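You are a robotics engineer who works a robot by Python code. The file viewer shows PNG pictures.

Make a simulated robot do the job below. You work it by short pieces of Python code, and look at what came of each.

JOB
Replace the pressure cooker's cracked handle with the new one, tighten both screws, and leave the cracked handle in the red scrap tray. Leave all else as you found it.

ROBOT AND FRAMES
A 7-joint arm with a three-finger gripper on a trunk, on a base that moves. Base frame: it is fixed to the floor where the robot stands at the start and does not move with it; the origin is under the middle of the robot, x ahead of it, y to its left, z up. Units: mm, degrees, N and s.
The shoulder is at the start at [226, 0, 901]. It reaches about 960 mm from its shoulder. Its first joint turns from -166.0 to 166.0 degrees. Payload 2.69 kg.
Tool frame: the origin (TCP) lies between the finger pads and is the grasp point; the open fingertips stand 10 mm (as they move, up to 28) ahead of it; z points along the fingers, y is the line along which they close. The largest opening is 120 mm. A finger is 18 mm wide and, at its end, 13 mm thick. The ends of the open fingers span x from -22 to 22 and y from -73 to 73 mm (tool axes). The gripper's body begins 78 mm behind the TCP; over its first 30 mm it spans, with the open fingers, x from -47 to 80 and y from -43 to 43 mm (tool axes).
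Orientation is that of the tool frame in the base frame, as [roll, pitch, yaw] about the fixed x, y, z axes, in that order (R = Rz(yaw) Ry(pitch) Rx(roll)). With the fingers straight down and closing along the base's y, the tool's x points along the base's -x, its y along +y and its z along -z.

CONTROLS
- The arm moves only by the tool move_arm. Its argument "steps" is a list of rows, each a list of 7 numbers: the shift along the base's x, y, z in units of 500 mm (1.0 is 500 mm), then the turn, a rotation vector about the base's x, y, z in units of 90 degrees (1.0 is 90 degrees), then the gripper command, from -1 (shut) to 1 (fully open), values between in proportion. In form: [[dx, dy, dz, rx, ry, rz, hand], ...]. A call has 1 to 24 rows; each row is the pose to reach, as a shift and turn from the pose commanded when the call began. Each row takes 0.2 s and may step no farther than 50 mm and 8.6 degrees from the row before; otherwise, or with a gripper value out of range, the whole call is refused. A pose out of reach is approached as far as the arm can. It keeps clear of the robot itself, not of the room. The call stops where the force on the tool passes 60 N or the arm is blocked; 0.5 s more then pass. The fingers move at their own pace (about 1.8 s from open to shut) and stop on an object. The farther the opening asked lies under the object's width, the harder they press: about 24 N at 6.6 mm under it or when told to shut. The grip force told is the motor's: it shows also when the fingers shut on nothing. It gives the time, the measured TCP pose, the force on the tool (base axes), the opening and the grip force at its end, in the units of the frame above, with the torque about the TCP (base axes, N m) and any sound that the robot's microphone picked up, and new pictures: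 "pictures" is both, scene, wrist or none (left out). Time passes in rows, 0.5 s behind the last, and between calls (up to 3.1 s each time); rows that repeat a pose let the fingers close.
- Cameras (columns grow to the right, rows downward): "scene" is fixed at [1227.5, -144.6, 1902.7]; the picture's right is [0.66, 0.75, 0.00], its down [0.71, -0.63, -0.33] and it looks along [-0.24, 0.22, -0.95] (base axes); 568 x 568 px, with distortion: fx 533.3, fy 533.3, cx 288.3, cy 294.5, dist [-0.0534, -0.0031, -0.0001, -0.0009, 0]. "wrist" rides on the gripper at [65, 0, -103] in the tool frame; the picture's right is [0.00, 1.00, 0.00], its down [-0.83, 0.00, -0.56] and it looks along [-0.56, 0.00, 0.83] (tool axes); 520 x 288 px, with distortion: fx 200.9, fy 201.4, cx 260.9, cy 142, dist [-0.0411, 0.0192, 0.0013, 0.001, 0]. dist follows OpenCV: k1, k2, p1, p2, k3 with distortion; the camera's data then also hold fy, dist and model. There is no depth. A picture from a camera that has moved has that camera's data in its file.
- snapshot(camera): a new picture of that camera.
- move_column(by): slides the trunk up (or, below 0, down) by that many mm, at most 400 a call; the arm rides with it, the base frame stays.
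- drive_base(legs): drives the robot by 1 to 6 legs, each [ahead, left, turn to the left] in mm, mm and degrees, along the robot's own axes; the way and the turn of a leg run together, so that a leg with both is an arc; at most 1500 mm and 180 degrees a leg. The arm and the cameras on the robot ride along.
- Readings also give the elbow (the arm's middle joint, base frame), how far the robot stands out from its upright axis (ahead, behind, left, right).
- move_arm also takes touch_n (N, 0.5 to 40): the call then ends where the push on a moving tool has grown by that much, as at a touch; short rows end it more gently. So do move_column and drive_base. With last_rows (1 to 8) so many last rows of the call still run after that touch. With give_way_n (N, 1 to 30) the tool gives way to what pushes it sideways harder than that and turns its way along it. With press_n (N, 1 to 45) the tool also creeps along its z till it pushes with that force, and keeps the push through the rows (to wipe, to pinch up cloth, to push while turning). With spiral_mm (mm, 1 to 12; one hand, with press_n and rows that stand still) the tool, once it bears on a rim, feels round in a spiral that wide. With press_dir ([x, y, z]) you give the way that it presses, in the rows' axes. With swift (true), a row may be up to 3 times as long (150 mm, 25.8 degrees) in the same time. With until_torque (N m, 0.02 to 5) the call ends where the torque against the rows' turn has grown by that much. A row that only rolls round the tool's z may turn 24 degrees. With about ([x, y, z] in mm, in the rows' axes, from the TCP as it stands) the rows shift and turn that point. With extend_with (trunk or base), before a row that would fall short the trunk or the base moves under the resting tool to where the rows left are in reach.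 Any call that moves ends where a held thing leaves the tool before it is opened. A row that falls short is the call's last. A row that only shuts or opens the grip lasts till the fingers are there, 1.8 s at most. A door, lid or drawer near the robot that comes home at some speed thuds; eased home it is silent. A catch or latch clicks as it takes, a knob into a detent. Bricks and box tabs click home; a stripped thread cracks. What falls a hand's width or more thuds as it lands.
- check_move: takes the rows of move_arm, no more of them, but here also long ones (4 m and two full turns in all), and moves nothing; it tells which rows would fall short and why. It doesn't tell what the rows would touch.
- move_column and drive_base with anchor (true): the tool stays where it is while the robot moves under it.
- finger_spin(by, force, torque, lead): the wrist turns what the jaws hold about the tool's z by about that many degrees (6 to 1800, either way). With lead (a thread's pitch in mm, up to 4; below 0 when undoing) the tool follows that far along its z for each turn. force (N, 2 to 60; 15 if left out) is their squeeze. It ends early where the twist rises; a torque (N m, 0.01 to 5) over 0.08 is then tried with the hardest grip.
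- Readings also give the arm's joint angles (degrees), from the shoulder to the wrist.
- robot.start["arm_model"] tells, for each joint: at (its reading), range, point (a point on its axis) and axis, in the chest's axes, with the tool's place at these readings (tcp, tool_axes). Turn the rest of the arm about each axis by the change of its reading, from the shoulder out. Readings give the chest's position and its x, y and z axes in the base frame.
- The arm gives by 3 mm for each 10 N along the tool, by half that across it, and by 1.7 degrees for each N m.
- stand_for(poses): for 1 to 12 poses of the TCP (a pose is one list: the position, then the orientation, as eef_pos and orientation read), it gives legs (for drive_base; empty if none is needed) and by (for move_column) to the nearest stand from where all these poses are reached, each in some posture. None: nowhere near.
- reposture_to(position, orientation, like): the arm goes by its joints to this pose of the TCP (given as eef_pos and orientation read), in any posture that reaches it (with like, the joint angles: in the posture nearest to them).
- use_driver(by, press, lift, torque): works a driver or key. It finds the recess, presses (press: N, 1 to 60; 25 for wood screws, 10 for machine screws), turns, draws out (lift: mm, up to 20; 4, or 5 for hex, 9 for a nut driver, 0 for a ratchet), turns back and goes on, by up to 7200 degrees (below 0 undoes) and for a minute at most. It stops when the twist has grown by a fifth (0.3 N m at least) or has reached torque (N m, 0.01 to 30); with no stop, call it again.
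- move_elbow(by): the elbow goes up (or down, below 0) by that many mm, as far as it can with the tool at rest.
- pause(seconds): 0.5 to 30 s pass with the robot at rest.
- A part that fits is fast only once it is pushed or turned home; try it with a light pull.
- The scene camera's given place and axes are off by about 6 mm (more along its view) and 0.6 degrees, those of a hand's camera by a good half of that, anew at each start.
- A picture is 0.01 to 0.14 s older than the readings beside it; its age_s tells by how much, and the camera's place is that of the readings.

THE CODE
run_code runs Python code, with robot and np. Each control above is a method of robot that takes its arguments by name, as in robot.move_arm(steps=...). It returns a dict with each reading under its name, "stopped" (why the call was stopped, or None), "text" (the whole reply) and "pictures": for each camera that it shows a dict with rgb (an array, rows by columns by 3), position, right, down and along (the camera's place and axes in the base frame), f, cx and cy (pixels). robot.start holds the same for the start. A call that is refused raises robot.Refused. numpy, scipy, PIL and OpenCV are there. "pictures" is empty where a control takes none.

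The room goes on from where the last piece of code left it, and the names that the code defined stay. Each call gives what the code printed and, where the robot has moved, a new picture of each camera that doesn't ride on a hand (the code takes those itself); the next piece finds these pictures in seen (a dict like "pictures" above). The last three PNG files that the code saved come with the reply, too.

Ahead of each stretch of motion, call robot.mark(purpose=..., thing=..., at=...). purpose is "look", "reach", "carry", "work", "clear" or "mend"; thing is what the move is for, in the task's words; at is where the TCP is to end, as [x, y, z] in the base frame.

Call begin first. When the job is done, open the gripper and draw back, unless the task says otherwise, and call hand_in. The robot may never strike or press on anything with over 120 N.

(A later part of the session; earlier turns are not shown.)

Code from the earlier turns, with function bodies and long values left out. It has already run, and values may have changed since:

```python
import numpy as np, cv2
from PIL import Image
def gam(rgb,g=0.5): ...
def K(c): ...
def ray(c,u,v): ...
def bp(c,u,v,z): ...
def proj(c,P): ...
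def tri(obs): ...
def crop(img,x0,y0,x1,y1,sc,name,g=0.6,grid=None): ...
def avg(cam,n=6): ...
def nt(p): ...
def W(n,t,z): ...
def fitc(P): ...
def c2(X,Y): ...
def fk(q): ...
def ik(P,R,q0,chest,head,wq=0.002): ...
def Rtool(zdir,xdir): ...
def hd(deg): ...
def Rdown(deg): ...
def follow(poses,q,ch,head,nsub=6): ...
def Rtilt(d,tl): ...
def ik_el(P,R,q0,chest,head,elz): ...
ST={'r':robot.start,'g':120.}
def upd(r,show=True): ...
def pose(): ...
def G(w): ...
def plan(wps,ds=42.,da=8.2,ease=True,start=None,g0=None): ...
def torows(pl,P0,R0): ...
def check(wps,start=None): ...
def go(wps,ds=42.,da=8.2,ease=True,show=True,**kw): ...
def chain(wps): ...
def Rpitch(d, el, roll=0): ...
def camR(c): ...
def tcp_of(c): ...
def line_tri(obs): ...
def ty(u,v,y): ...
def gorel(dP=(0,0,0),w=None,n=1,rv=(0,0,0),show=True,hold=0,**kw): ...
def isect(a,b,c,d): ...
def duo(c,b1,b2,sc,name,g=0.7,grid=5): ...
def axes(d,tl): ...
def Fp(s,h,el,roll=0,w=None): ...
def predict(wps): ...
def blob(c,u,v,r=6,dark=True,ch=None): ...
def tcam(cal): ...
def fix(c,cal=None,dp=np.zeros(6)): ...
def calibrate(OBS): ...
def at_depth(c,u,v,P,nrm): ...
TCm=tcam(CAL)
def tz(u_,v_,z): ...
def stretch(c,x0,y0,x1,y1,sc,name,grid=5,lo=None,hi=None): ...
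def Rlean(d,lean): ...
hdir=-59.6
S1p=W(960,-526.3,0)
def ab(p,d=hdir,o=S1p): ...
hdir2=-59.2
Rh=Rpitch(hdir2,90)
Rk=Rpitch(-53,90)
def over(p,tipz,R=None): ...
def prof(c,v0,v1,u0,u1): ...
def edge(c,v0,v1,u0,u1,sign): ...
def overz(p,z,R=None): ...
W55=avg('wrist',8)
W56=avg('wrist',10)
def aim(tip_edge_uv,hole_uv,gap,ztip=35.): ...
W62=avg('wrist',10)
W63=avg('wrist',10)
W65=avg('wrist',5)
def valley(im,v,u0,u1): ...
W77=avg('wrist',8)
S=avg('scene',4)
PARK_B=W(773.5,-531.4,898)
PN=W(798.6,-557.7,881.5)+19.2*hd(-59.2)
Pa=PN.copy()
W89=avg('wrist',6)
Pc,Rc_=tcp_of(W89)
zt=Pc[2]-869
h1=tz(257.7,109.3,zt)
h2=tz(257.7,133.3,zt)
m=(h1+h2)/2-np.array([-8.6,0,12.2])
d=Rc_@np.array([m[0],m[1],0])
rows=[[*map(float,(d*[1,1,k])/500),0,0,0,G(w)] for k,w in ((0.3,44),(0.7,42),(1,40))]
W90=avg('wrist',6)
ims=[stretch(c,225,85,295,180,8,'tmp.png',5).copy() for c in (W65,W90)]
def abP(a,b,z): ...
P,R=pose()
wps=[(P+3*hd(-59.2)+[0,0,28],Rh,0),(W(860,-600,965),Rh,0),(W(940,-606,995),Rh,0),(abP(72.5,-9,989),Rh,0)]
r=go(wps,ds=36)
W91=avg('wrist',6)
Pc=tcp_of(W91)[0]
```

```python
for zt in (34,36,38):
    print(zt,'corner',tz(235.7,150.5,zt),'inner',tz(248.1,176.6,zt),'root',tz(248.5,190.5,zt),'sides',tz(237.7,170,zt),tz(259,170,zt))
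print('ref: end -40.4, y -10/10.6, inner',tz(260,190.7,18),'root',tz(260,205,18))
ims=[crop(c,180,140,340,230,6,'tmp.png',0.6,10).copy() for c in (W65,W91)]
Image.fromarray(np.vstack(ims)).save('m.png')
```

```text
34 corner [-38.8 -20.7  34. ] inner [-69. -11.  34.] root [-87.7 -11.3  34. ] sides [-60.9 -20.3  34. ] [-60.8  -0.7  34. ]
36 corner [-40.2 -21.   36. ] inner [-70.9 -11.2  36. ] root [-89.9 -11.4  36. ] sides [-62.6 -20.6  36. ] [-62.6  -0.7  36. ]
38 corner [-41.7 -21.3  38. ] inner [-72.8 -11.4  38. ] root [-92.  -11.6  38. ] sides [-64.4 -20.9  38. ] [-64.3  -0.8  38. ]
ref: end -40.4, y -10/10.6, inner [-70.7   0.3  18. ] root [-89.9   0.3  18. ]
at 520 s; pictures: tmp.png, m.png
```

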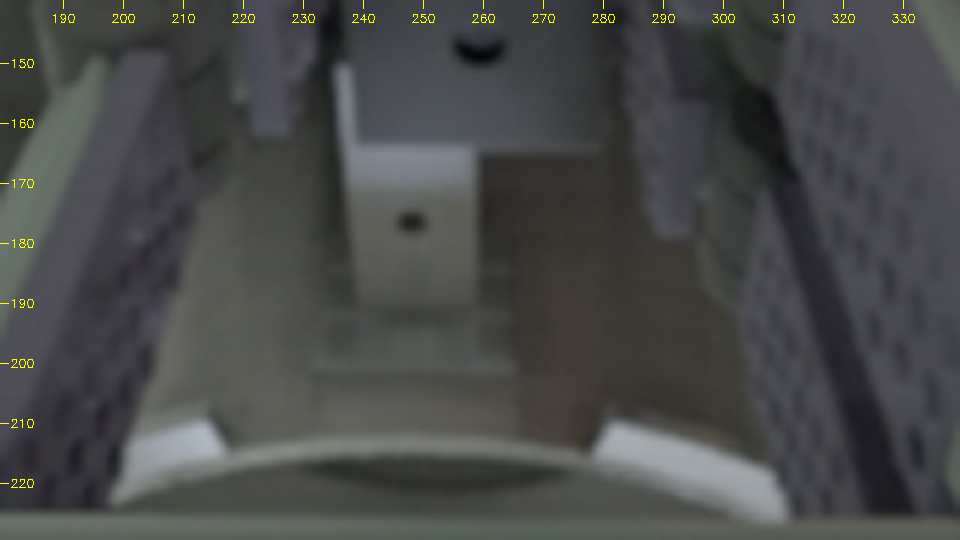

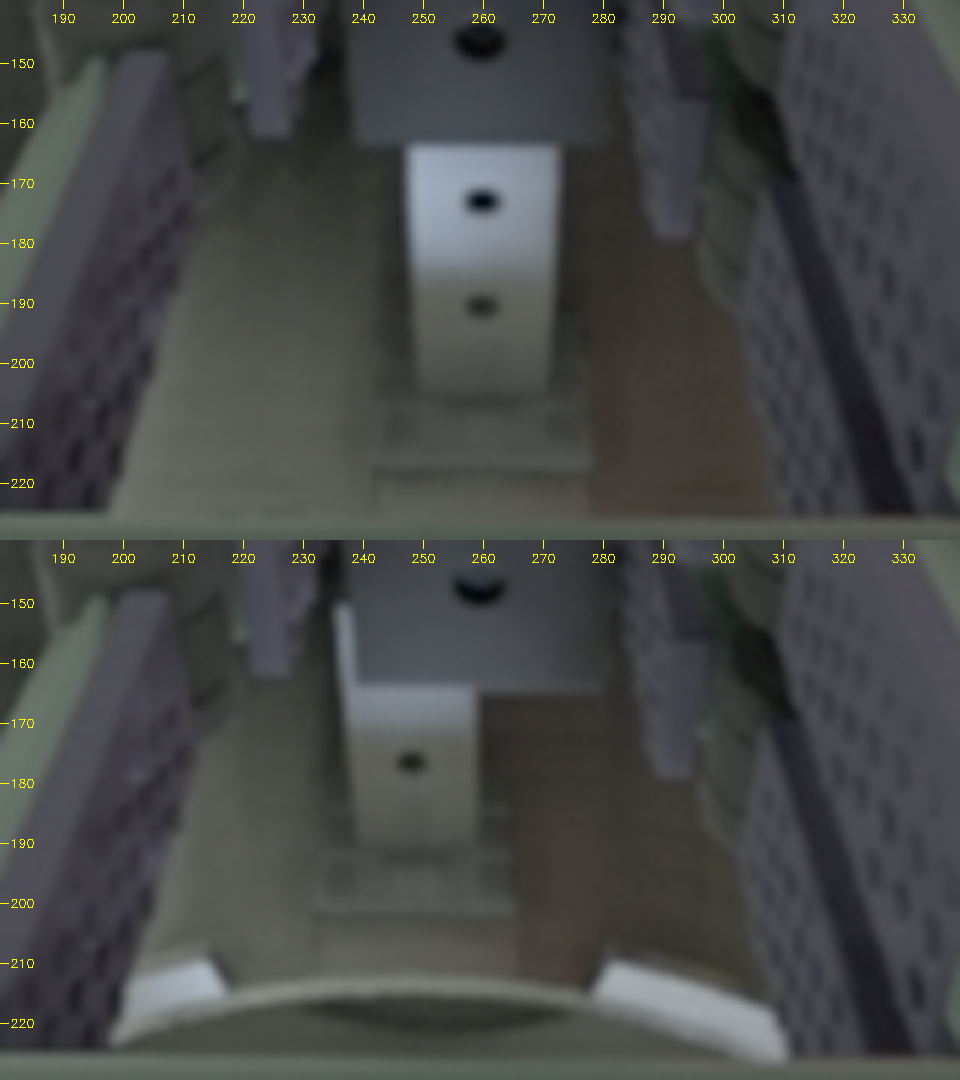

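```python
Pc,Rc_=tcp_of(W91)
d=Rc_@np.array([-0.3,-11.2,0]);d[2]=-17.8
r=gorel(d,n=3,touch_n=4)
W92=avg('wrist',8);Pc=tcp_of(W92)[0];print(ab(Pc))
ims=[crop(c,230,140,290,226,9,'tmp.png',0.6,5).copy() for c in (W65,W92)]
Image.fromarray(np.hstack(ims)).save('m.png')
def dark(c,u,v,rad=4):
    im=c['rgb'].mean(2);u0,v0=int(round(u)),int(round(v));p=im[v0-rad:v0+rad+1,u0-rad-1:u0+rad+2]
    bg=np.percentile(p,75);w=np.clip(bg*0.8-p,0,None);vv,uu=np.mgrid[v0-rad:v0+rad+1,u0-rad-1:u0+rad+2]
    return np.round([(w*uu).sum()/w.sum(),(w*vv).sum()/w.sum()],2)
for c in (W65,W92): print(dark(c,260,173),dark(c,260,190.5),dark(c,259.5,120,6),dark(c,259.5,146.5,5))
```

```text
t 520.8 stop None P [ 998.9 -587.2  969.9] z [ 0.002  0.001 -1.   ] x [ 0.506 -0.863 -0.   ] F [-0.3 -0.  -1.3] M [0.06 0.03 0.  ] w 32.1 24.5 q [15.5, 108.4, -89.7, 66.7, -73.2, 97.3, 92.5] el [ 679.2 -753.7 1150.4]
   extra {"joints allow a turn about the tool's z of": [80.0, -260.0]}
[ 72.4   1.9 971. ]
[260.02 173.16] [259.85 190.68] [259.37 119.8 ] [259.7  146.58]
[260.66 174.05] [260.46 191.46] [259.5  121.12] [259.51 147.71]
at 521 s; pictures: scene, tmp.png, m.png
```

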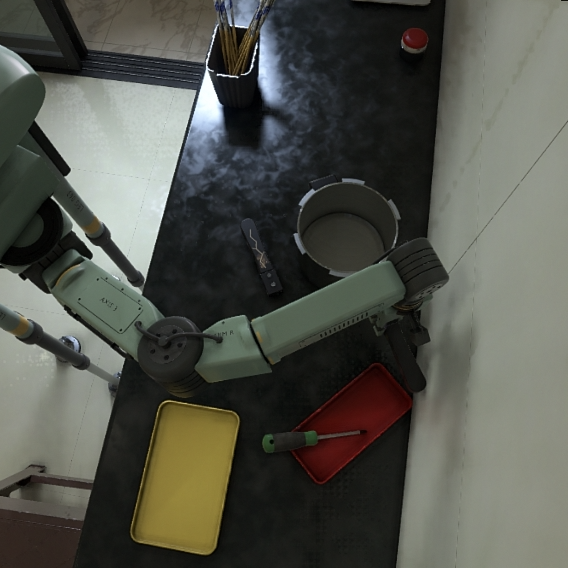

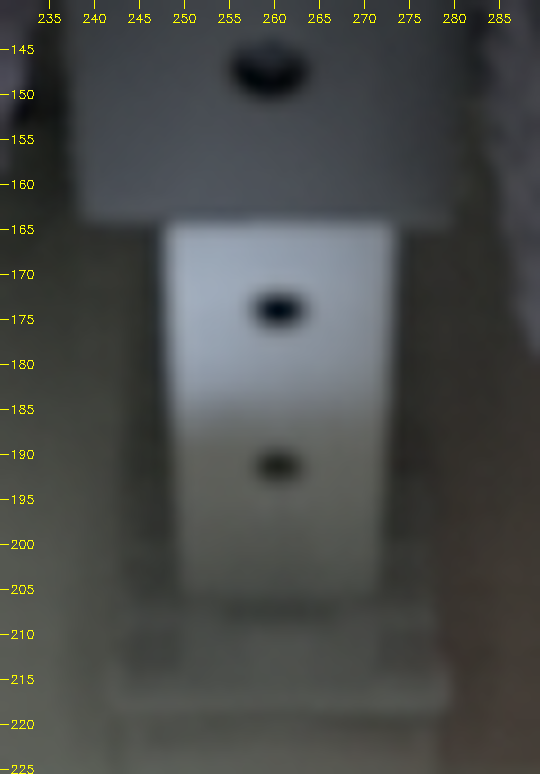

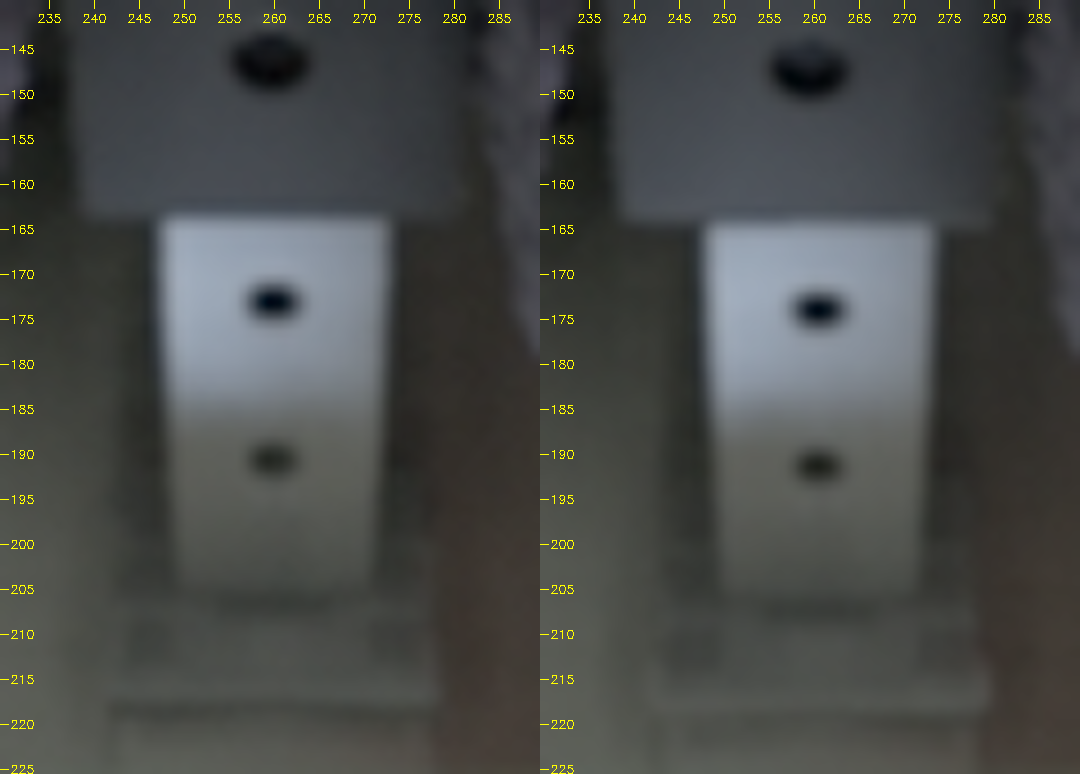

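```python
P,R=pose()
robot.mark(purpose="work",thing="new handle",at=list(map(float,abP(21.3,0.8,971.3))))
dy=R@np.array([0,0.8,0]);dy[2]=0
rows=[[*map(float,(dy-a*hd(hdir2))/500),0,0,0,G(0)] for a in (1.5,4,7,10,14,19,24)]
r=upd(robot.move_arm(steps=rows,touch_n=5))
W93=avg('wrist',6);Pc=tcp_of(W93)[0];print(ab(Pc))
ims=[crop(c,230,110,290,226,7,'tmp.png',0.6,5).copy() for c in (W63,W93)]
Image.fromarray(np.hstack(ims)).save('m.png')
```

```text
t 522.6 stop None P [ 983.7 -568.2  969.7] z [ 0.002 -0.001 -1.   ] x [ 0.506 -0.863  0.002] F [ 0.2  0.6 -3.1] M [0.01 0.06 0.  ] w 32.1 23.6 q [15.8, 108.9, -89.2, 70.8, -72.6, 96.7, 96.4] el [ 677.3 -755.3 1152.3]
   extra {"joints allow a turn about the tool's z of": [80.0, -270.0]}
[ 48.9  -0.  970.3]
at 523 s; pictures: scene, tmp.png, m.png
```

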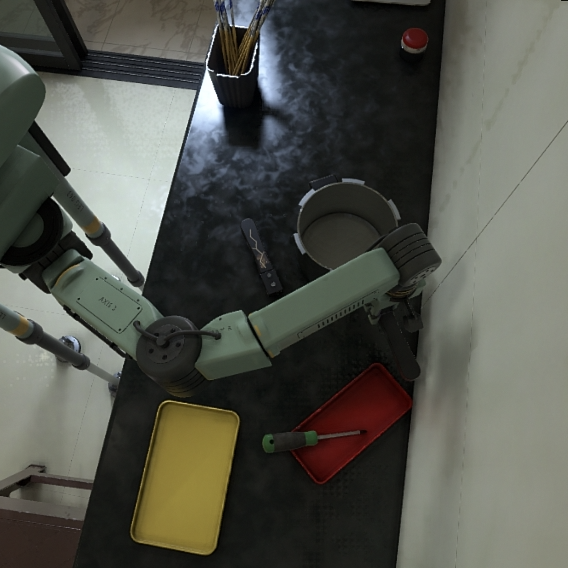

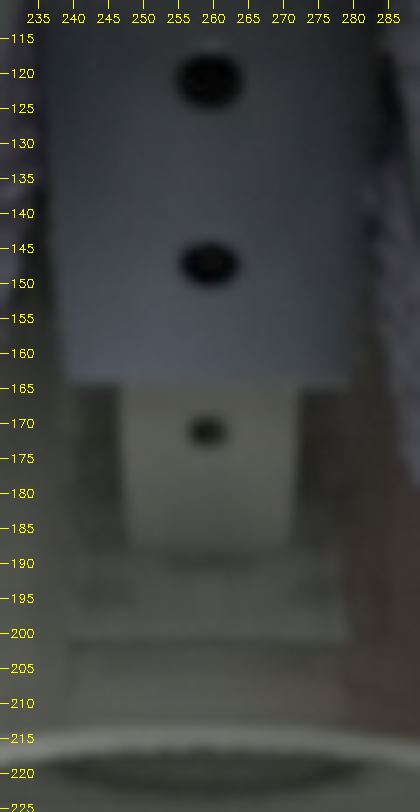

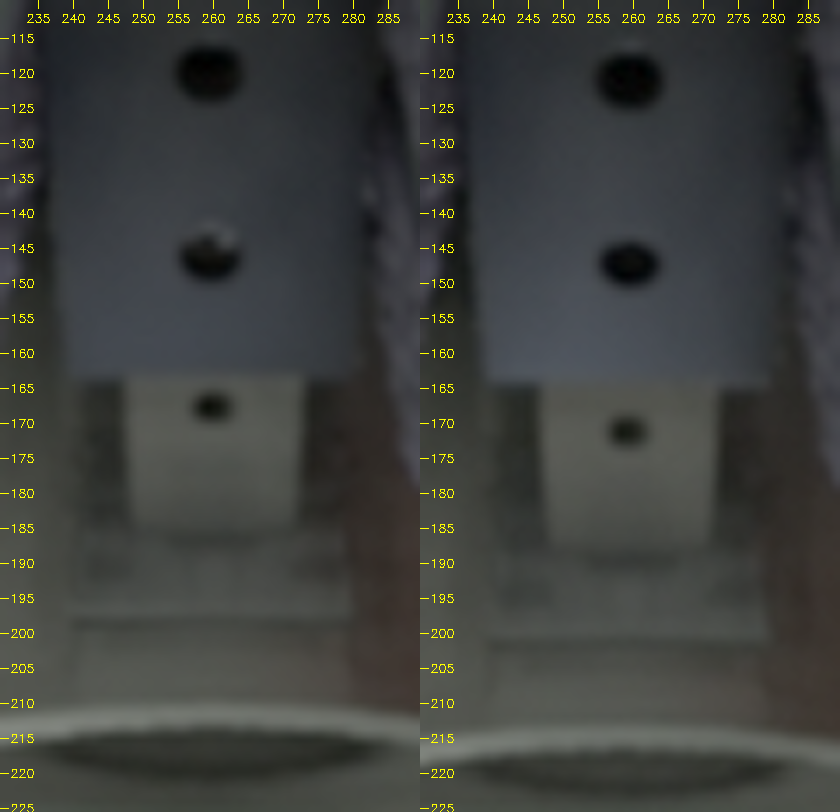

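```python
rows=[[*map(float,(np.array([0,0,-0.5])-a*hd(hdir2))/500),0,0,0,G(0)] for a in (5,10,15,20,23.5,25.5,27,28.5,30)]
r=upd(robot.move_arm(steps=rows,touch_n=5))
W94=avg('wrist',8);Pc=tcp_of(W94)[0];print(ab(Pc))
ims=[crop(c,230,100,290,210,7,'tmp.png',0.5,5).copy() for c in (W62,W94)]
Image.fromarray(np.hstack(ims)).save('m.png')
```

```text
t 524.8 stop None P [ 969.1 -542.1  970.4] z [ 0.004  0.    -1.   ] x [ 0.506 -0.863  0.002] F [ 0.5 -0.3 -1.6] M [0.03 0.01 0.04] w 32.1 23.7 q [15.6, 109.4, -88.7, 74.9, -71.8, 96.0, 100.7] el [ 678.8 -752.6 1157.8]
   extra {"joints allow a turn about the tool's z of": [70.0, -270.0]}
[ 20.    0.5 970. ]
at 525 s; pictures: scene, tmp.png, m.png
```

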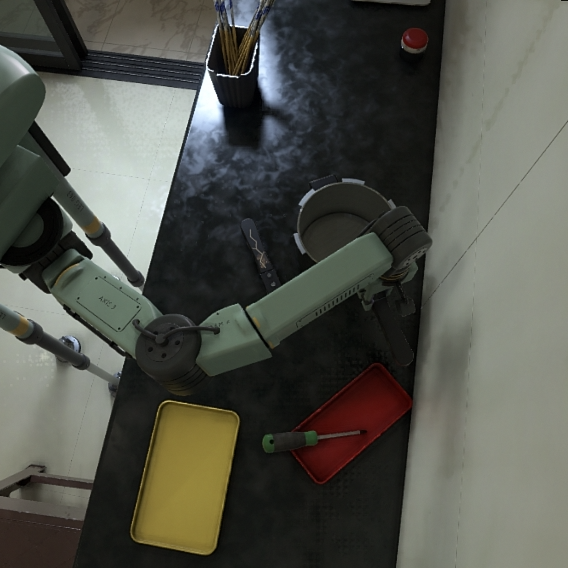

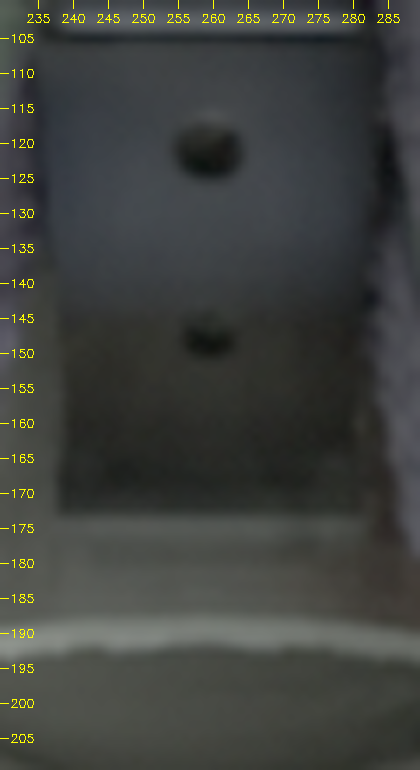

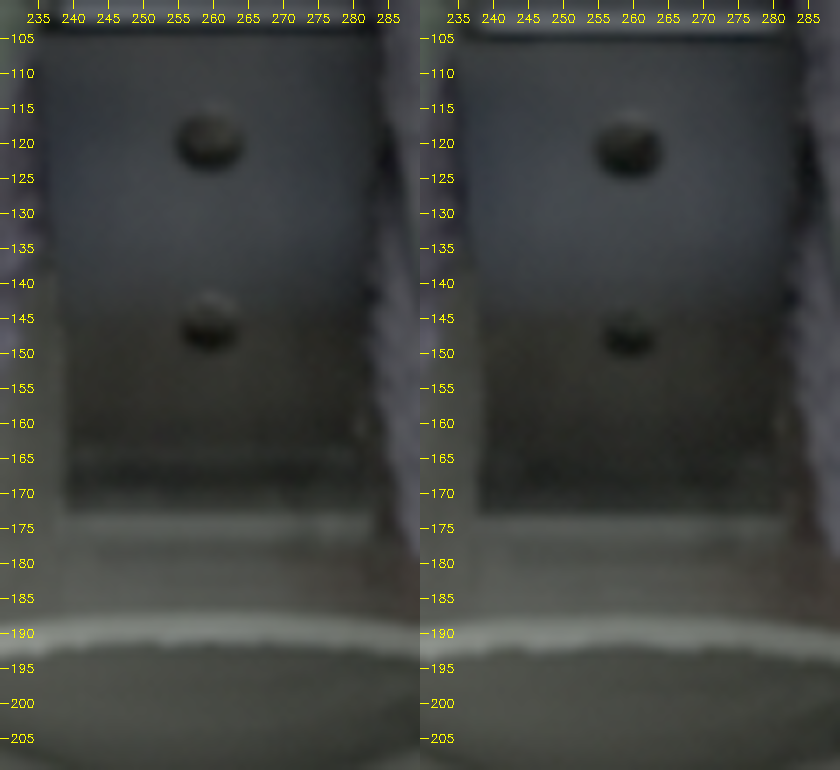

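```python
def prof(c,u0,u1,v0,v1): return c['rgb'].mean(2)[v0:v1,u0:u1].mean(1)
def gedge(c,u0,u1,v0,v1,sgn):
    p=prof(c,u0,u1,v0,v1);g=np.diff(p)*sgn;i=np.argmax(g[1:-1])+1;a,b,c_=g[i-1:i+2];return v0+i+0.5+0.5*(a-c_)/(a-2*b+c_)
for nm,c,vr,vb in (('62',W62,188,173),('63',W63,211,198),('93',W93,214,201),('94',W94,188,173)):
    a=gedge(c,254,266,vr-3,vr+3,1);b=gedge(c,254,266,vr+1,vr+7,-1)
    print(nm,ab(tcp_of(c)[0]),'rim',round(a,2),round(b,2),'bracket',np.round(prof(c,246,274,vb-4,vb+5),0))
print(dark(W63,260,168,3),dark(W93,259,171,3))
for c in (W62,W63,W93,W94):
    print(dark(c,259.5,120,6),gedge(c,246,274,100,108,1),gedge(c,246,274,100,108,-1))
ims=[crop(c,170,150,350,228,5,'tmp.png',0.5,10).copy() for c in (W62,W94)]
Image.fromarray(np.vstack(ims)).save('m.png')
```

```text
62 [ 20.6   0.7 971.6] rim 187.33 191.23 bracket [ 6.  8. 11. 14. 21. 29. 30. 27. 23.]
63 [ 46.2  -0.3 970.5] rim 210.21 213.32 bracket [33. 35. 37. 36. 30. 28. 30. 32. 34.]
93 [ 48.9  -0.  970.3] rim 213.29 216.39 bracket [34. 35. 37. 35. 30. 28. 30. 31. 32.]
94 [ 20.    0.5 970. ] rim 187.75 191.59 bracket [ 5.  7.  8.  9. 15. 24. 28. 26. 23.]
[259.85 167.65] [259.14 171.16]
[258.91 120.84] 104.78175528314658 102.51177079291165
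[259.36 119.91] 104.7935228714275 102.54976940814758
[259.47 121.06] 101.30414449282374 103.87279843444227
[259.36 121.66] 101.23219241443108 103.82650411196076
at 525 s; pictures: tmp.png, m.png
```

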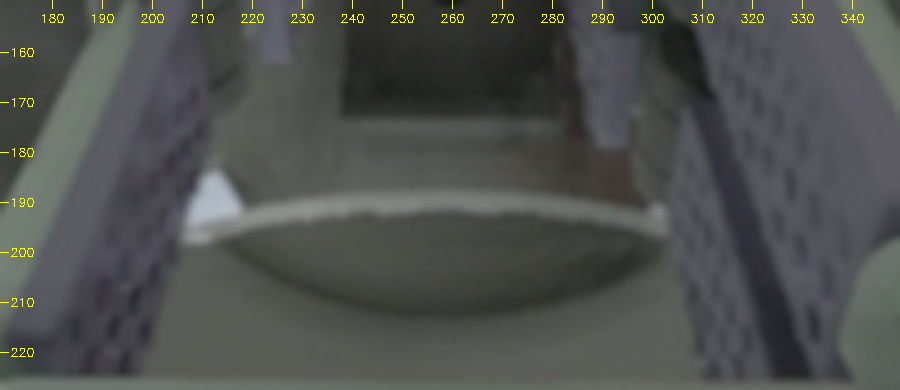

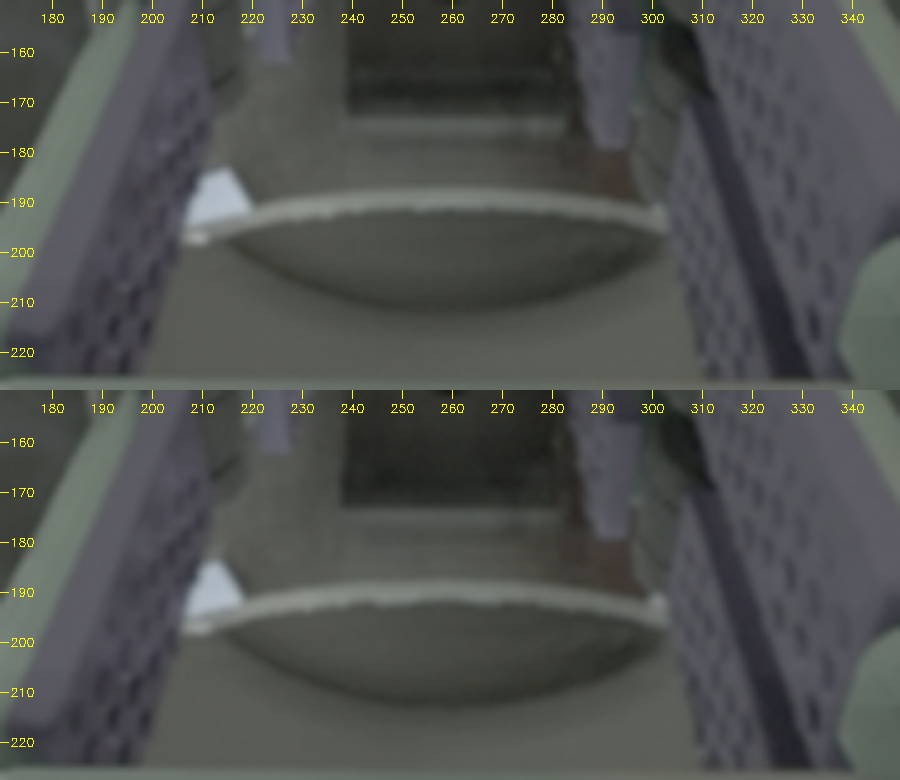

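```python
def tx(v,z,u=259.6):
    d=ray(TCm,u,v);p=TCm['position'];return (p+d*(z-p[2])/d[2])[0]
# old: sleeve top z=12.2 ; new: 12.2-dz
for zr in (-5,-7,-9):
  for dtang in (4,5.8):
    o=tx(167.65,12.2+dtang)+tx(189.28,zr)-tx(211.77,zr)-tx(146.5,12.2)
    out=[]
    for dz in (0,0.7,1.4):
        out.append(tx(171.16,12.2+dtang-dz)+tx(189.67,zr-dz)-tx(214.84,zr-dz)-tx(147.6,12.2-dz))
    print(zr,dtang,'moved old',round(tx(189.28,zr)-tx(211.77,zr),1),'moved new',round(tx(189.67,zr-.7)-tx(214.84,zr-.7),1),'thread minus hole: old',round(o,2),'new',np.round(out,2))
```

```text
-5 4 moved old 25.1 moved new 28.3 thread minus hole: old 1.88 new [2.57 2.5  2.44]
-5 5.8 moved old 25.1 moved new 28.3 thread minus hole: old 0.33 new [0.96 0.9  0.83]
-7 4 moved old 24.6 moved new 27.7 thread minus hole: old 1.38 new [2.   1.94 1.87]
-7 5.8 moved old 24.6 moved new 27.7 thread minus hole: old -0.17 new [0.4  0.33 0.27]
-9 4 moved old 24.1 moved new 27.2 thread minus hole: old 0.89 new [1.44 1.37 1.31]
-9 5.8 moved old 24.1 moved new 27.2 thread minus hole: old -0.66 new [-0.17 -0.24 -0.3 ]
at 525 s; pictures: none, as the robot has not moved
```

```python
S2=avg('scene',6)
def shift(a,b,x0,y0,x1,y1):
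    A=a['rgb'].mean(2)[y0:y1,x0:x1].astype(np.float32);B=b['rgb'].mean(2)[y0:y1,x0:x1].astype(np.float32)
    wm=np.eye(2,3,dtype=np.float32)
    cc,wm=cv2.findTransformECC(A,B,wm,cv2.MOTION_TRANSLATION,(3,100,1e-6),None,1);return round(cc,3),np.round(wm[:,2],2)
print('pot',shift(S,S2,290,170,372,215),'chopsticks',shift(S,S2,200,20,270,110))
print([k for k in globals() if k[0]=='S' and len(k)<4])
print('vs start',shift(robot.start['pictures']['scene'],S2,290,170,372,215))
```

```text
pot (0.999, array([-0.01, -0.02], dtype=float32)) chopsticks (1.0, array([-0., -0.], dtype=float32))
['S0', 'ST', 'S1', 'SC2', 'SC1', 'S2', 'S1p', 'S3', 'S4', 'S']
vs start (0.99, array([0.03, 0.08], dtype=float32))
at 525 s; pictures: none, as the robot has not moved
```

```python
Pc,Rc_=tcp_of(W94);P,R=pose();Pm=(P+Pc)/2
NH_in=Pm+Rh@np.array([-19.2,0,11.3]);NH_out=Pm+Rh@np.array([2.0,0,11.3]);print(nt(NH_in),nt(NH_out))
robot.mark(purpose="clear",thing="new handle",at=list(map(float,P+[0,0,30])))
ST['g']=34
r=gorel(w=42,n=1,hold=1,show=False)
W95=avg('wrist',4)
robot.mark(purpose="reach",thing="screw",at=list(map(float,PARK_B)))
P,R=pose()
r=go([(P+[0,0,26],R,42),(W(935,-575,1008),Rpitch(-58,90),34),(W(850,-580,975),Rpitch(-56,90),22),(W(790,-545,925),Rk,16),(PARK_B+[0,0,8],Rk,16)],ds=34)
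W96=avg('wrist',6);Pc=tcp_of(W96)[0];print(nt(Pc))
stretch(W96,235,85,285,155,12,'w2.png',5)
ims=[crop(c,230,100,290,210,7,'tmp.png',0.5,5).copy() for c in (W94,W95)]
Image.fromarray(np.hstack(ims)).save('m.png')
```

```text
[ 960.  -526.2  958.9] [ 970.8 -544.4  958.9]
t 528.2 stop None P [ 774.4 -531.4  905.4] z [ 0.001 -0.001 -1.   ] x [ 0.607 -0.794  0.002] F [ 0.1  0.7 -0.6] M [-0.   -0.02 -0.02] w 15.9 0.2 q [36.4, 108.1, -82.7, 121.8, -71.0, 86.6, 119.3] el [ 601.5 -844.4 1152.1]
   extra {"joints allow a turn about the tool's z of": [60.0, -290.0]}
[ 773.3 -532.3  905.7]
at 528 s; pictures: scene, w2.png, tmp.png, m.png
```

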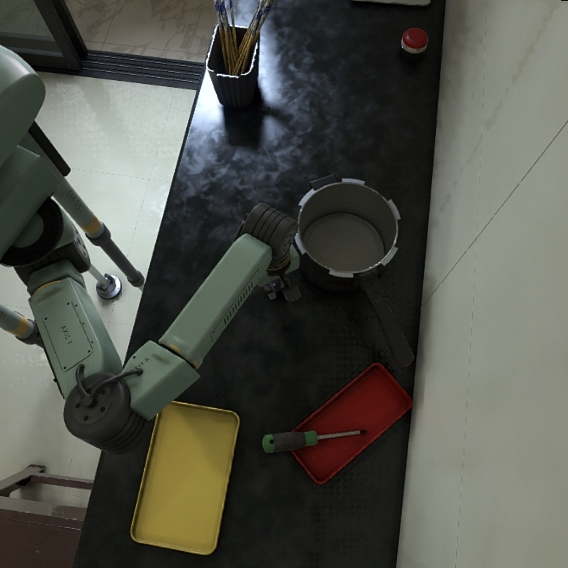

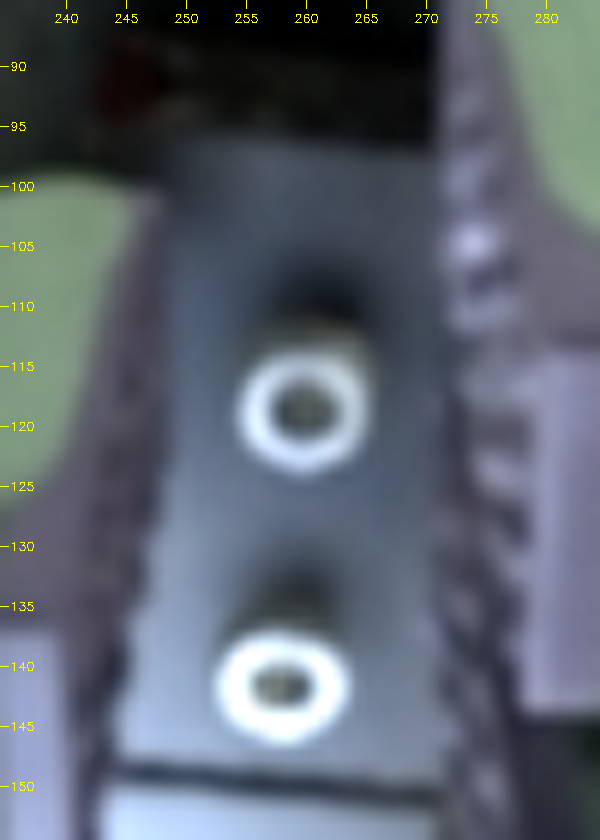

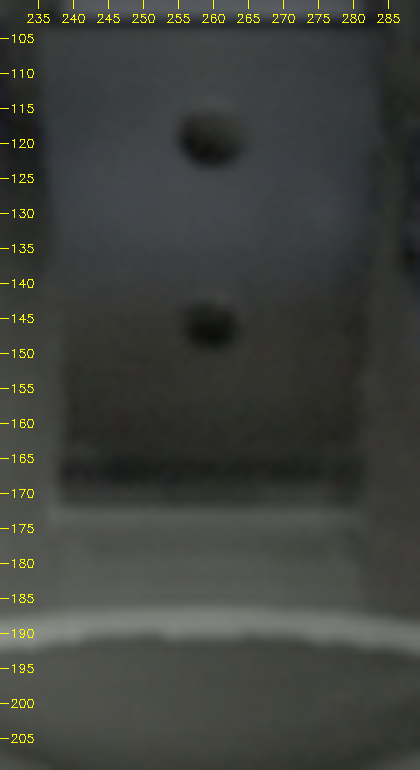

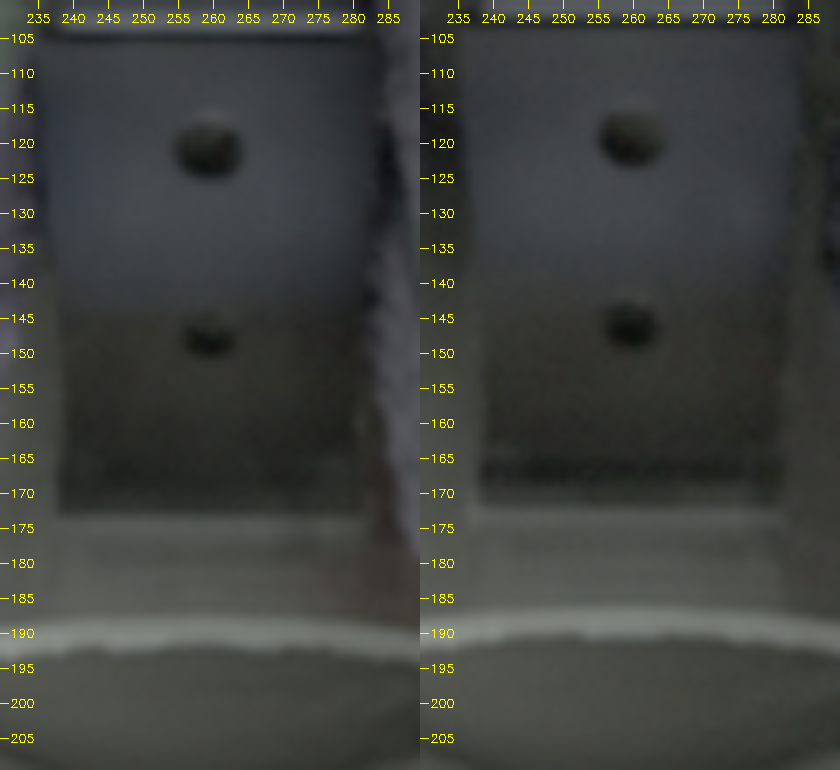

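```python
def pick(c,uv,ztop=873.0):
    Pc,Rc_=tcp_of(c);z=(Pc[2]+pose()[0][2])/2
    h=tz(*uv,z-ztop);print(h)
    d=Rc_@np.array([h[0]+6.3,h[1],0]);d[2]=0
    dn=z-897.3
    rows=[[*map(float,(d+[0,0,-k])/500),0,0,0,G(ST['g'])] for k in (dn-3,dn-1,dn+0.5,dn+2,dn+3)]
    r=upd(robot.move_arm(steps=rows,touch_n=3))
    rows=[[0,0,-1.4/500,0,0,0,G(ST['g'])]]+[[0,0,-1.4/500,0,0,0,G(5)]]*3
    r=upd(robot.move_arm(steps=rows));ST['g']=5
    return r
r=pick(W96,(259.7,118.9))
W97=avg('wrist',6);print(nt(tcp_of(W97)[0]))
stretch(W97,235,85,285,155,12,'w2.png',5)
```

```text
[-7.8  0.  32.5]
t 529.6 stop stopped in row 4: the force on the tool changed by as much as was asked; the commanded pose now lies on the row's line, as far along as the tool got P [ 774.1 -529.6  898.3] z [-0.    -0.002 -1.   ] x [ 0.607 -0.794  0.002] F [ 0.8 -0.6  0. ] M [-0.    0.01  0.  ] w 15.9 0.0 q [36.1, 107.7, -83.7, 122.2, -71.8, 85.9, 119.7] el [ 600.7 -847.2 1147.1]
   extra {"joints allow a turn about the tool's z of": [60.0, -290.0], 'stopped in row 4': "the force on the tool changed by as much as was asked; the commanded pose now lies on the row's line, as far along as the tool got"}
t 530.7 stop None P [ 773.6 -530.4  897.6] z [-0.    -0.002 -1.   ] x [ 0.607 -0.794  0.002] F [-0.2 -0.6  0.1] M [-0.03 -0.02  0.02] w 8.9 17.5 q [36.1, 107.7, -83.7, 122.2, -71.8, 85.9, 119.7] el [ 600.7 -847.2 1147.1]
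   extra {'mean force': [0.33, 0.02, -0.08], "joints allow a turn about the tool's z of": [60.0, -290.0]}
[ 773.8 -529.9  896.8]
at 531 s; pictures: scene, w2.png
```

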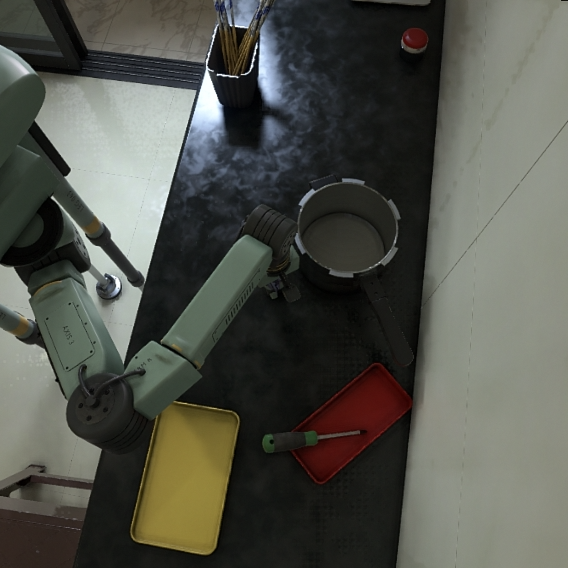

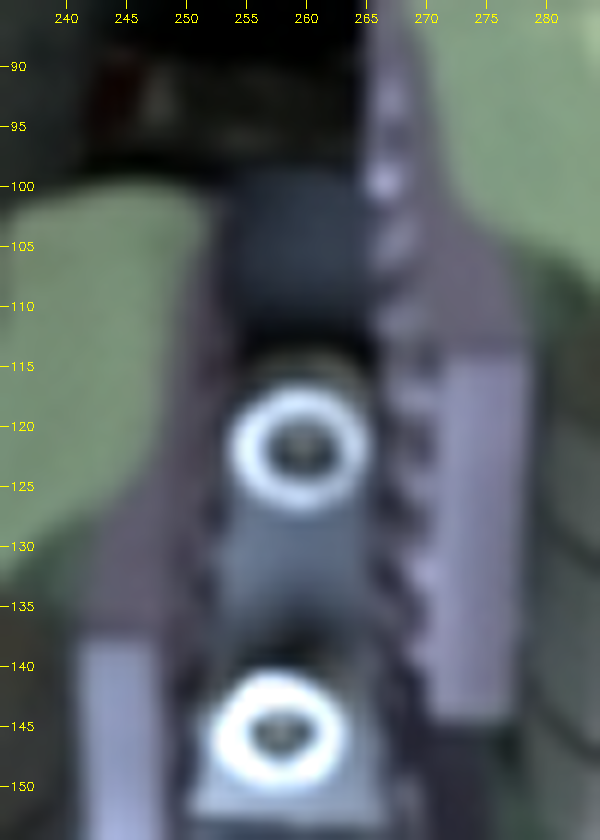

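```python
Pt=overz(NH_in,1007.5)
robot.mark(purpose="carry",thing="screw",at=list(map(float,overz(NH_in,993))))
P,R=pose()
r=go([(P+[0,0,18],R,None),(W(792,-548,945),Rk,None),(W(850,-578,995),Rk,None),(W(935,-562,1025),Rk,None),(Pt+[0,0,8]+3*hd(-100),Rk,None),(Pt,Rk,None)],ds=34)
W98=avg('wrist',10);Pc=tcp_of(W98)[0];print(nt(Pc),nt(Pt))
ims=[stretch(c,246,80,276,132,14,'tmp.png',5).copy() for c in (W77,W98)]
Image.fromarray(np.hstack(ims)).save('m.png')
im=W98['rgb'];print('    ',np.arange(254,268))
for v in range(102,118): print(v,np.round(im[v,254:268].mean(1)).astype(int))
```

```text
t 533.2 stop None P [ 963.1 -531.7 1008.2] z [-0.004 -0.001 -1.   ] x [ 0.599 -0.801 -0.002] F [0.5 1.3 0.6] M [-0.02 -0.05  0.02] w 8.9 17.4 q [13.8, 111.9, -86.7, 72.3, -69.8, 99.6, 94.5] el [ 677.7 -741.4 1174.5]
   extra {"joints allow a turn about the tool's z of": [80.0, -270.0]}
[ 964.3 -531.6 1006.5] [ 963.8 -531.2 1007.5]
     [254 255 256 257 258 259 260 261 262 263 264 265 266 267]
102 [12  6  5  4  4  4  5  4  5  5  6 13 26 31]
103 [12  6  5  5  5  5  6  5  5  6  7 15 26 32]
104 [12  6  5  6  8 11 12 12 10  7  7 17 28 33]
105 [12  6  5  7 11 14 17 17 15 10  8 18 29 35]
106 [12  6  4  7 10 13 15 16 15 12  9 17 29 36]
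107 [13  6  4  4  6  8 10 11 13 13 10 16 27 35]
108 [12  5  3  4  4  4  5  7  9 10  8 13 25 31]
109 [11  4  3  2  3  5  6  5  5  5  5 10 22 29]
110 [ 9  4  3  3  7 11 12 10  6  3  4  9 21 30]
111 [ 9  4  3  7 14 18 19 17 13  7  4  9 22 31]
112 [ 7  4  6 14 18 19 19 20 20 15  6  7 19 31]
113 [ 5  2  9 19 21 19 20 23 26 20  9  5 16 30]
114 [ 3  3 12 22 24 24 24 28 30 23 11  5 16 30]
115 [ 5  8 17 25 27 27 27 30 31 27 17  7 16 30]
116 [ 9 14 21 24 24 23 23 26 29 29 24 15 17 31]
117 [13 16 20 23 27 28 28 28 28 29 28 23 19 30]
at 533 s; pictures: scene, tmp.png, m.png
```

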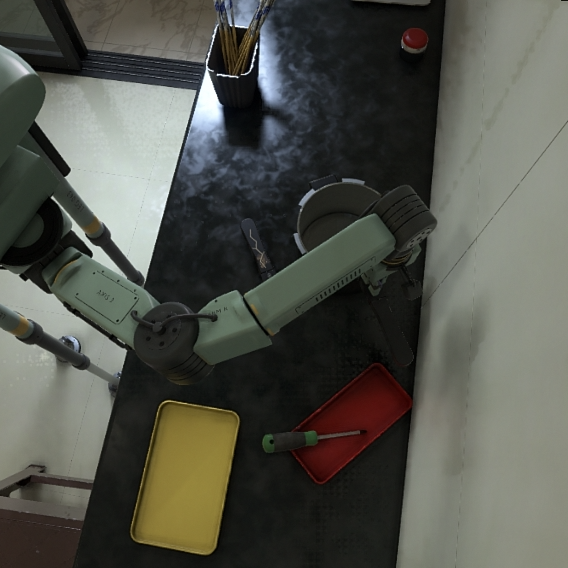

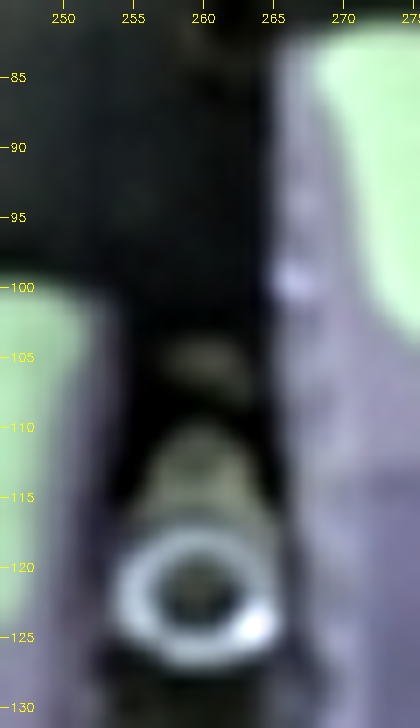

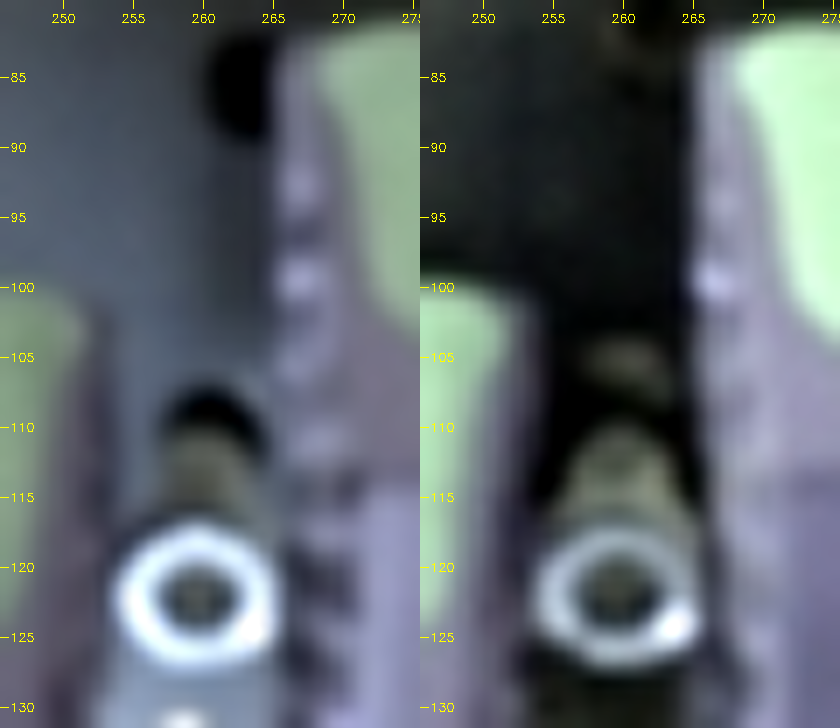

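```python
W98=avg('wrist',24)
ims=[stretch(W98,246,70,276,125,16,'tmp.png',5,lo=0,hi=28).copy(),stretch(W56,246,70,276,125,16,'tmp.png',5,lo=0,hi=40).copy()]
Image.fromarray(np.hstack(ims)).save('m.png')
im=W98['rgb'];print('    ',np.arange(254,268))
for v in list(range(76,88))+list(range(101,113)): print(v,np.round(im[v,254:268].mean(1),1))
print(aim((259.8,110.0),(260.5,107.3),7.8,39.8))
print(nt(tcp_of(W56)[0]),nt(tcp_of(W55)[0]))
```

```text
[254 255 256 257 258 259 260 261 262 263 264 265 266 267]
76 [12.9 12.7 12.7 12.5 12.  11.7 11.7 11.3 11.6 11.9 11.9 11.9 10.7 10.2]
77 [12.7 12.5 12.9 12.1 11.7 11.6 11.7 11.7 12.1 12.4 12.7 12.2 10.4  9.5]
78 [13.  12.6 11.9 11.9 11.4 11.6 11.3 11.6 11.6 12.3 13.  12.7 11.1  9.8]
79 [12.8 12.1 11.9 11.5 11.1 11.  10.3  8.5  7.1  7.6  9.2 10.9 10.9  9.9]
80 [12.5 12.3 11.7 11.4 11.4 10.8  8.4  5.2  3.4  4.2  6.4  8.7  9.9 10. ]
81 [11.9 11.7 11.8 11.3 11.9 12.5  9.2  5.1  4.2  4.7  6.1  7.6 10.5 12.5]
82 [10.9 11.2 11.2 10.6 11.5 12.6 10.4  6.6  5.1  5.9  6.5  9.7 16.2 20.9]
83 [10.5 10.7 10.6 10.1 10.5 11.9 10.7  8.6  7.5  7.6  8.7 14.5 24.8 31.2]
84 [10.5 10.8 10.3 10.   9.7 10.1  9.4  8.7  9.1  9.3 10.  18.2 30.8 37. ]
85 [10.8 10.9 10.3 10.   9.   7.7  6.5  6.8  7.7  8.2  8.7 18.7 32.9 39. ]
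86 [10.4 10.7 10.1  9.5  8.9  7.1  5.8  5.4  6.3  6.4  6.9 18.4 33.5 39. ]
87 [10.  10.1  9.5  9.1  8.4  7.2  6.1  5.8  5.8  5.7  6.3 17.9 33.  38.8]
101 [ 9.2  6.   5.2  5.2  5.1  5.1  5.5  5.2  5.5  5.8  6.4 16.3 31.6 37.7]
102 [11.9  6.3  5.   4.8  4.6  4.4  4.6  4.5  5.2  5.7  6.  13.6 25.9 32.1]
103 [12.4  6.3  4.9  5.1  5.   5.6  6.2  5.5  5.6  5.5  6.9 15.  26.6 31.8]
104 [12.2  6.5  5.   6.1  8.2 10.7 12.5 11.9  9.5  6.8  7.4 16.7 28.2 33.7]
105 [12.5  6.2  5.1  8.1 11.6 14.5 16.7 17.2 14.8  9.7  8.7 18.2 29.7 35.6]
106 [12.6  5.9  4.5  6.9  9.9 13.  15.6 16.6 15.3 11.8  9.7 17.6 29.7 36.7]
107 [12.7  5.7  4.   4.5  5.5  7.3  9.7 11.1 13.1 12.9 10.3 15.9 28.1 35.2]
108 [12.4  5.6  3.4  3.3  3.6  4.2  5.1  6.6  9.3 10.7  7.9 13.2 25.1 32. ]
109 [11.3  4.9  3.1  2.6  3.4  5.   5.7  5.6  5.2  5.3  4.7 10.1 22.  29.8]
110 [ 9.4  4.   2.1  3.2  6.9 11.2 12.8  9.9  6.1  3.7  3.8  9.4 21.5 30.2]
111 [ 8.4  3.9  3.2  7.4 14.1 18.3 18.9 17.1 12.9  7.2  4.7  9.3 22.2 31.3]
112 [ 7.4  4.1  5.9 14.1 18.5 19.5 19.7 20.3 20.5 15.   6.4  6.8 19.4 31.4]
tip [-6.2  0.  39.8] hole [-4.8  0.6 47.6]
[1.4 0.6 0. ]
[ 964.6 -531.6 1000.7] [ 965.2 -531.7  986.5]
at 533 s; pictures: tmp.png, m.png
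```

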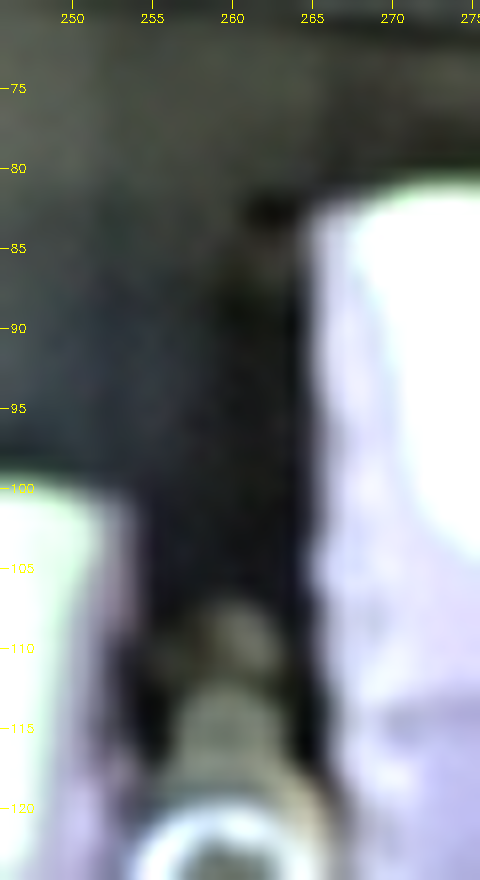

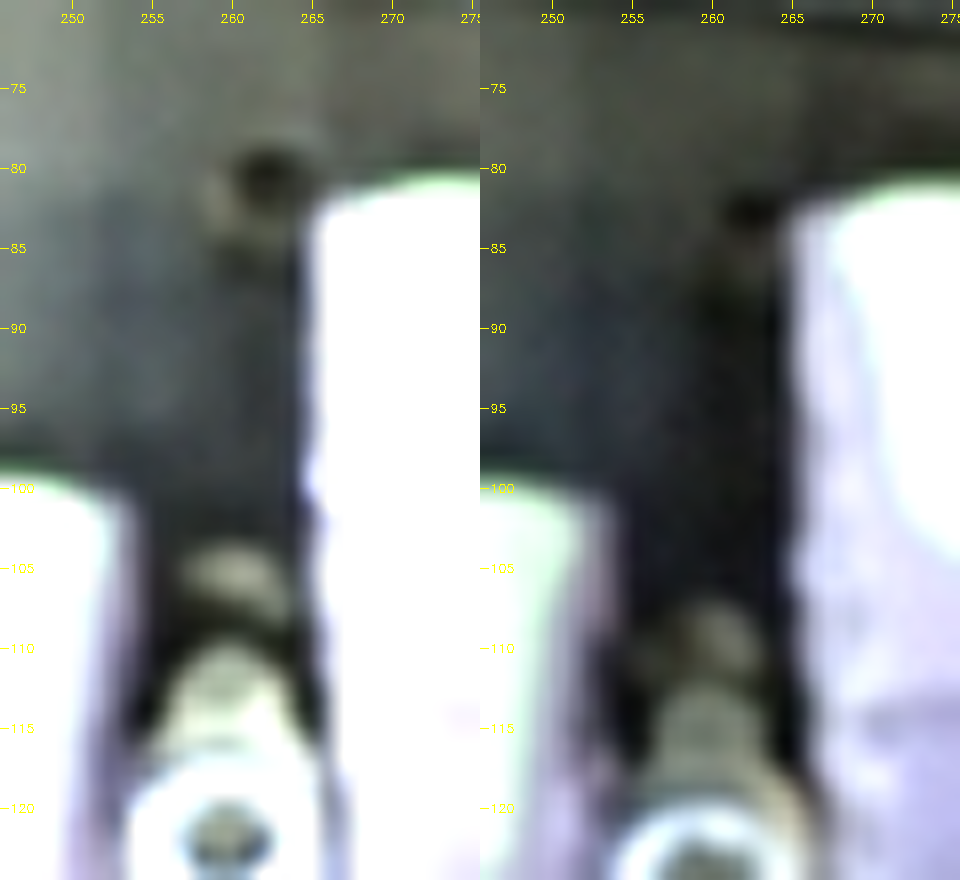

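```python
Pc,Rc_=tcp_of(W98)
d=Rc_@np.array([1.25,0.5,0]);d[2]=-5.5
r=gorel(d,n=2,touch_n=1.5)
W99=avg('wrist',20);Pc=tcp_of(W99)[0];print(nt(Pc))
ims=[stretch(c,246,76,276,125,16,'tmp.png',5,lo=0,hi=32).copy() for c in (W98,W99)]
Image.fromarray(np.hstack(ims)).save('m.png')
im=W99['rgb'];print('    ',np.arange(254,268))
for v in range(104,115): print(v,np.round(im[v,254:268].mean(1),1))
```

```text
t 534.1 stop None P [ 964.  -532.2 1002.6] z [-0.001 -0.001 -1.   ] x [ 0.6 -0.8  0. ] F [ 0.2 -0.8  0.2] M [-0.04  0.01  0.01] w 8.9 16.9 q [14.3, 111.6, -86.9, 73.0, -70.1, 98.9, 94.7] el [ 676.7 -740.7 1169.2]
   extra {"joints allow a turn about the tool's z of": [80.0, -270.0]}
[ 963.9 -532.5 1000.5]
     [254 255 256 257 258 259 260 261 262 263 264 265 266 267]
104 [12.3  6.4  4.3  4.   3.5  3.1  2.9  2.6  2.7  2.7  4.6 15.5 28.4 33.7]
105 [12.5  6.4  4.5  4.   3.1  2.8  2.6  2.4  2.7  3.   4.8 15.7 29.2 35.6]
106 [12.2  6.5  4.1  3.3  2.8  2.3  2.3  2.1  2.6  3.3  4.5 14.4 28.3 35.8]
107 [12.6  5.7  3.6  3.3  3.6  4.5  4.   2.5  2.4  3.1  4.1 11.8 25.6 33.8]
108 [12.1  5.5  3.9  4.8  6.6  9.4  9.5  7.2  4.   3.   3.4  9.  22.7 31.5]
109 [10.9  5.4  6.2  8.3  9.5 12.3 15.  14.3  8.6  3.7  2.4  7.9 20.8 30.2]
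110 [ 9.4  6.8  9.3 10.8 11.9 14.7 17.7 17.8 12.5  6.8  3.2  7.5 20.5 30.8]
111 [ 8.6  7.9 11.9 13.8 15.  17.2 18.8 19.1 17.8 13.6  6.   7.4 20.7 31.4]
112 [ 7.5  7.3 14.  17.8 17.8 17.3 17.8 20.2 23.1 19.9  9.   5.9 18.2 30.4]
113 [ 5.4  4.7 13.9 21.1 19.3 17.6 18.4 22.2 26.2 21.7  9.   3.5 15.6 29.7]
114 [ 4.   3.6 13.3 22.3 23.3 22.2 23.1 26.6 28.6 22.4  9.5  3.4 15.2 29.8]
at 534 s; pictures: scene, tmp.png, m.png
```

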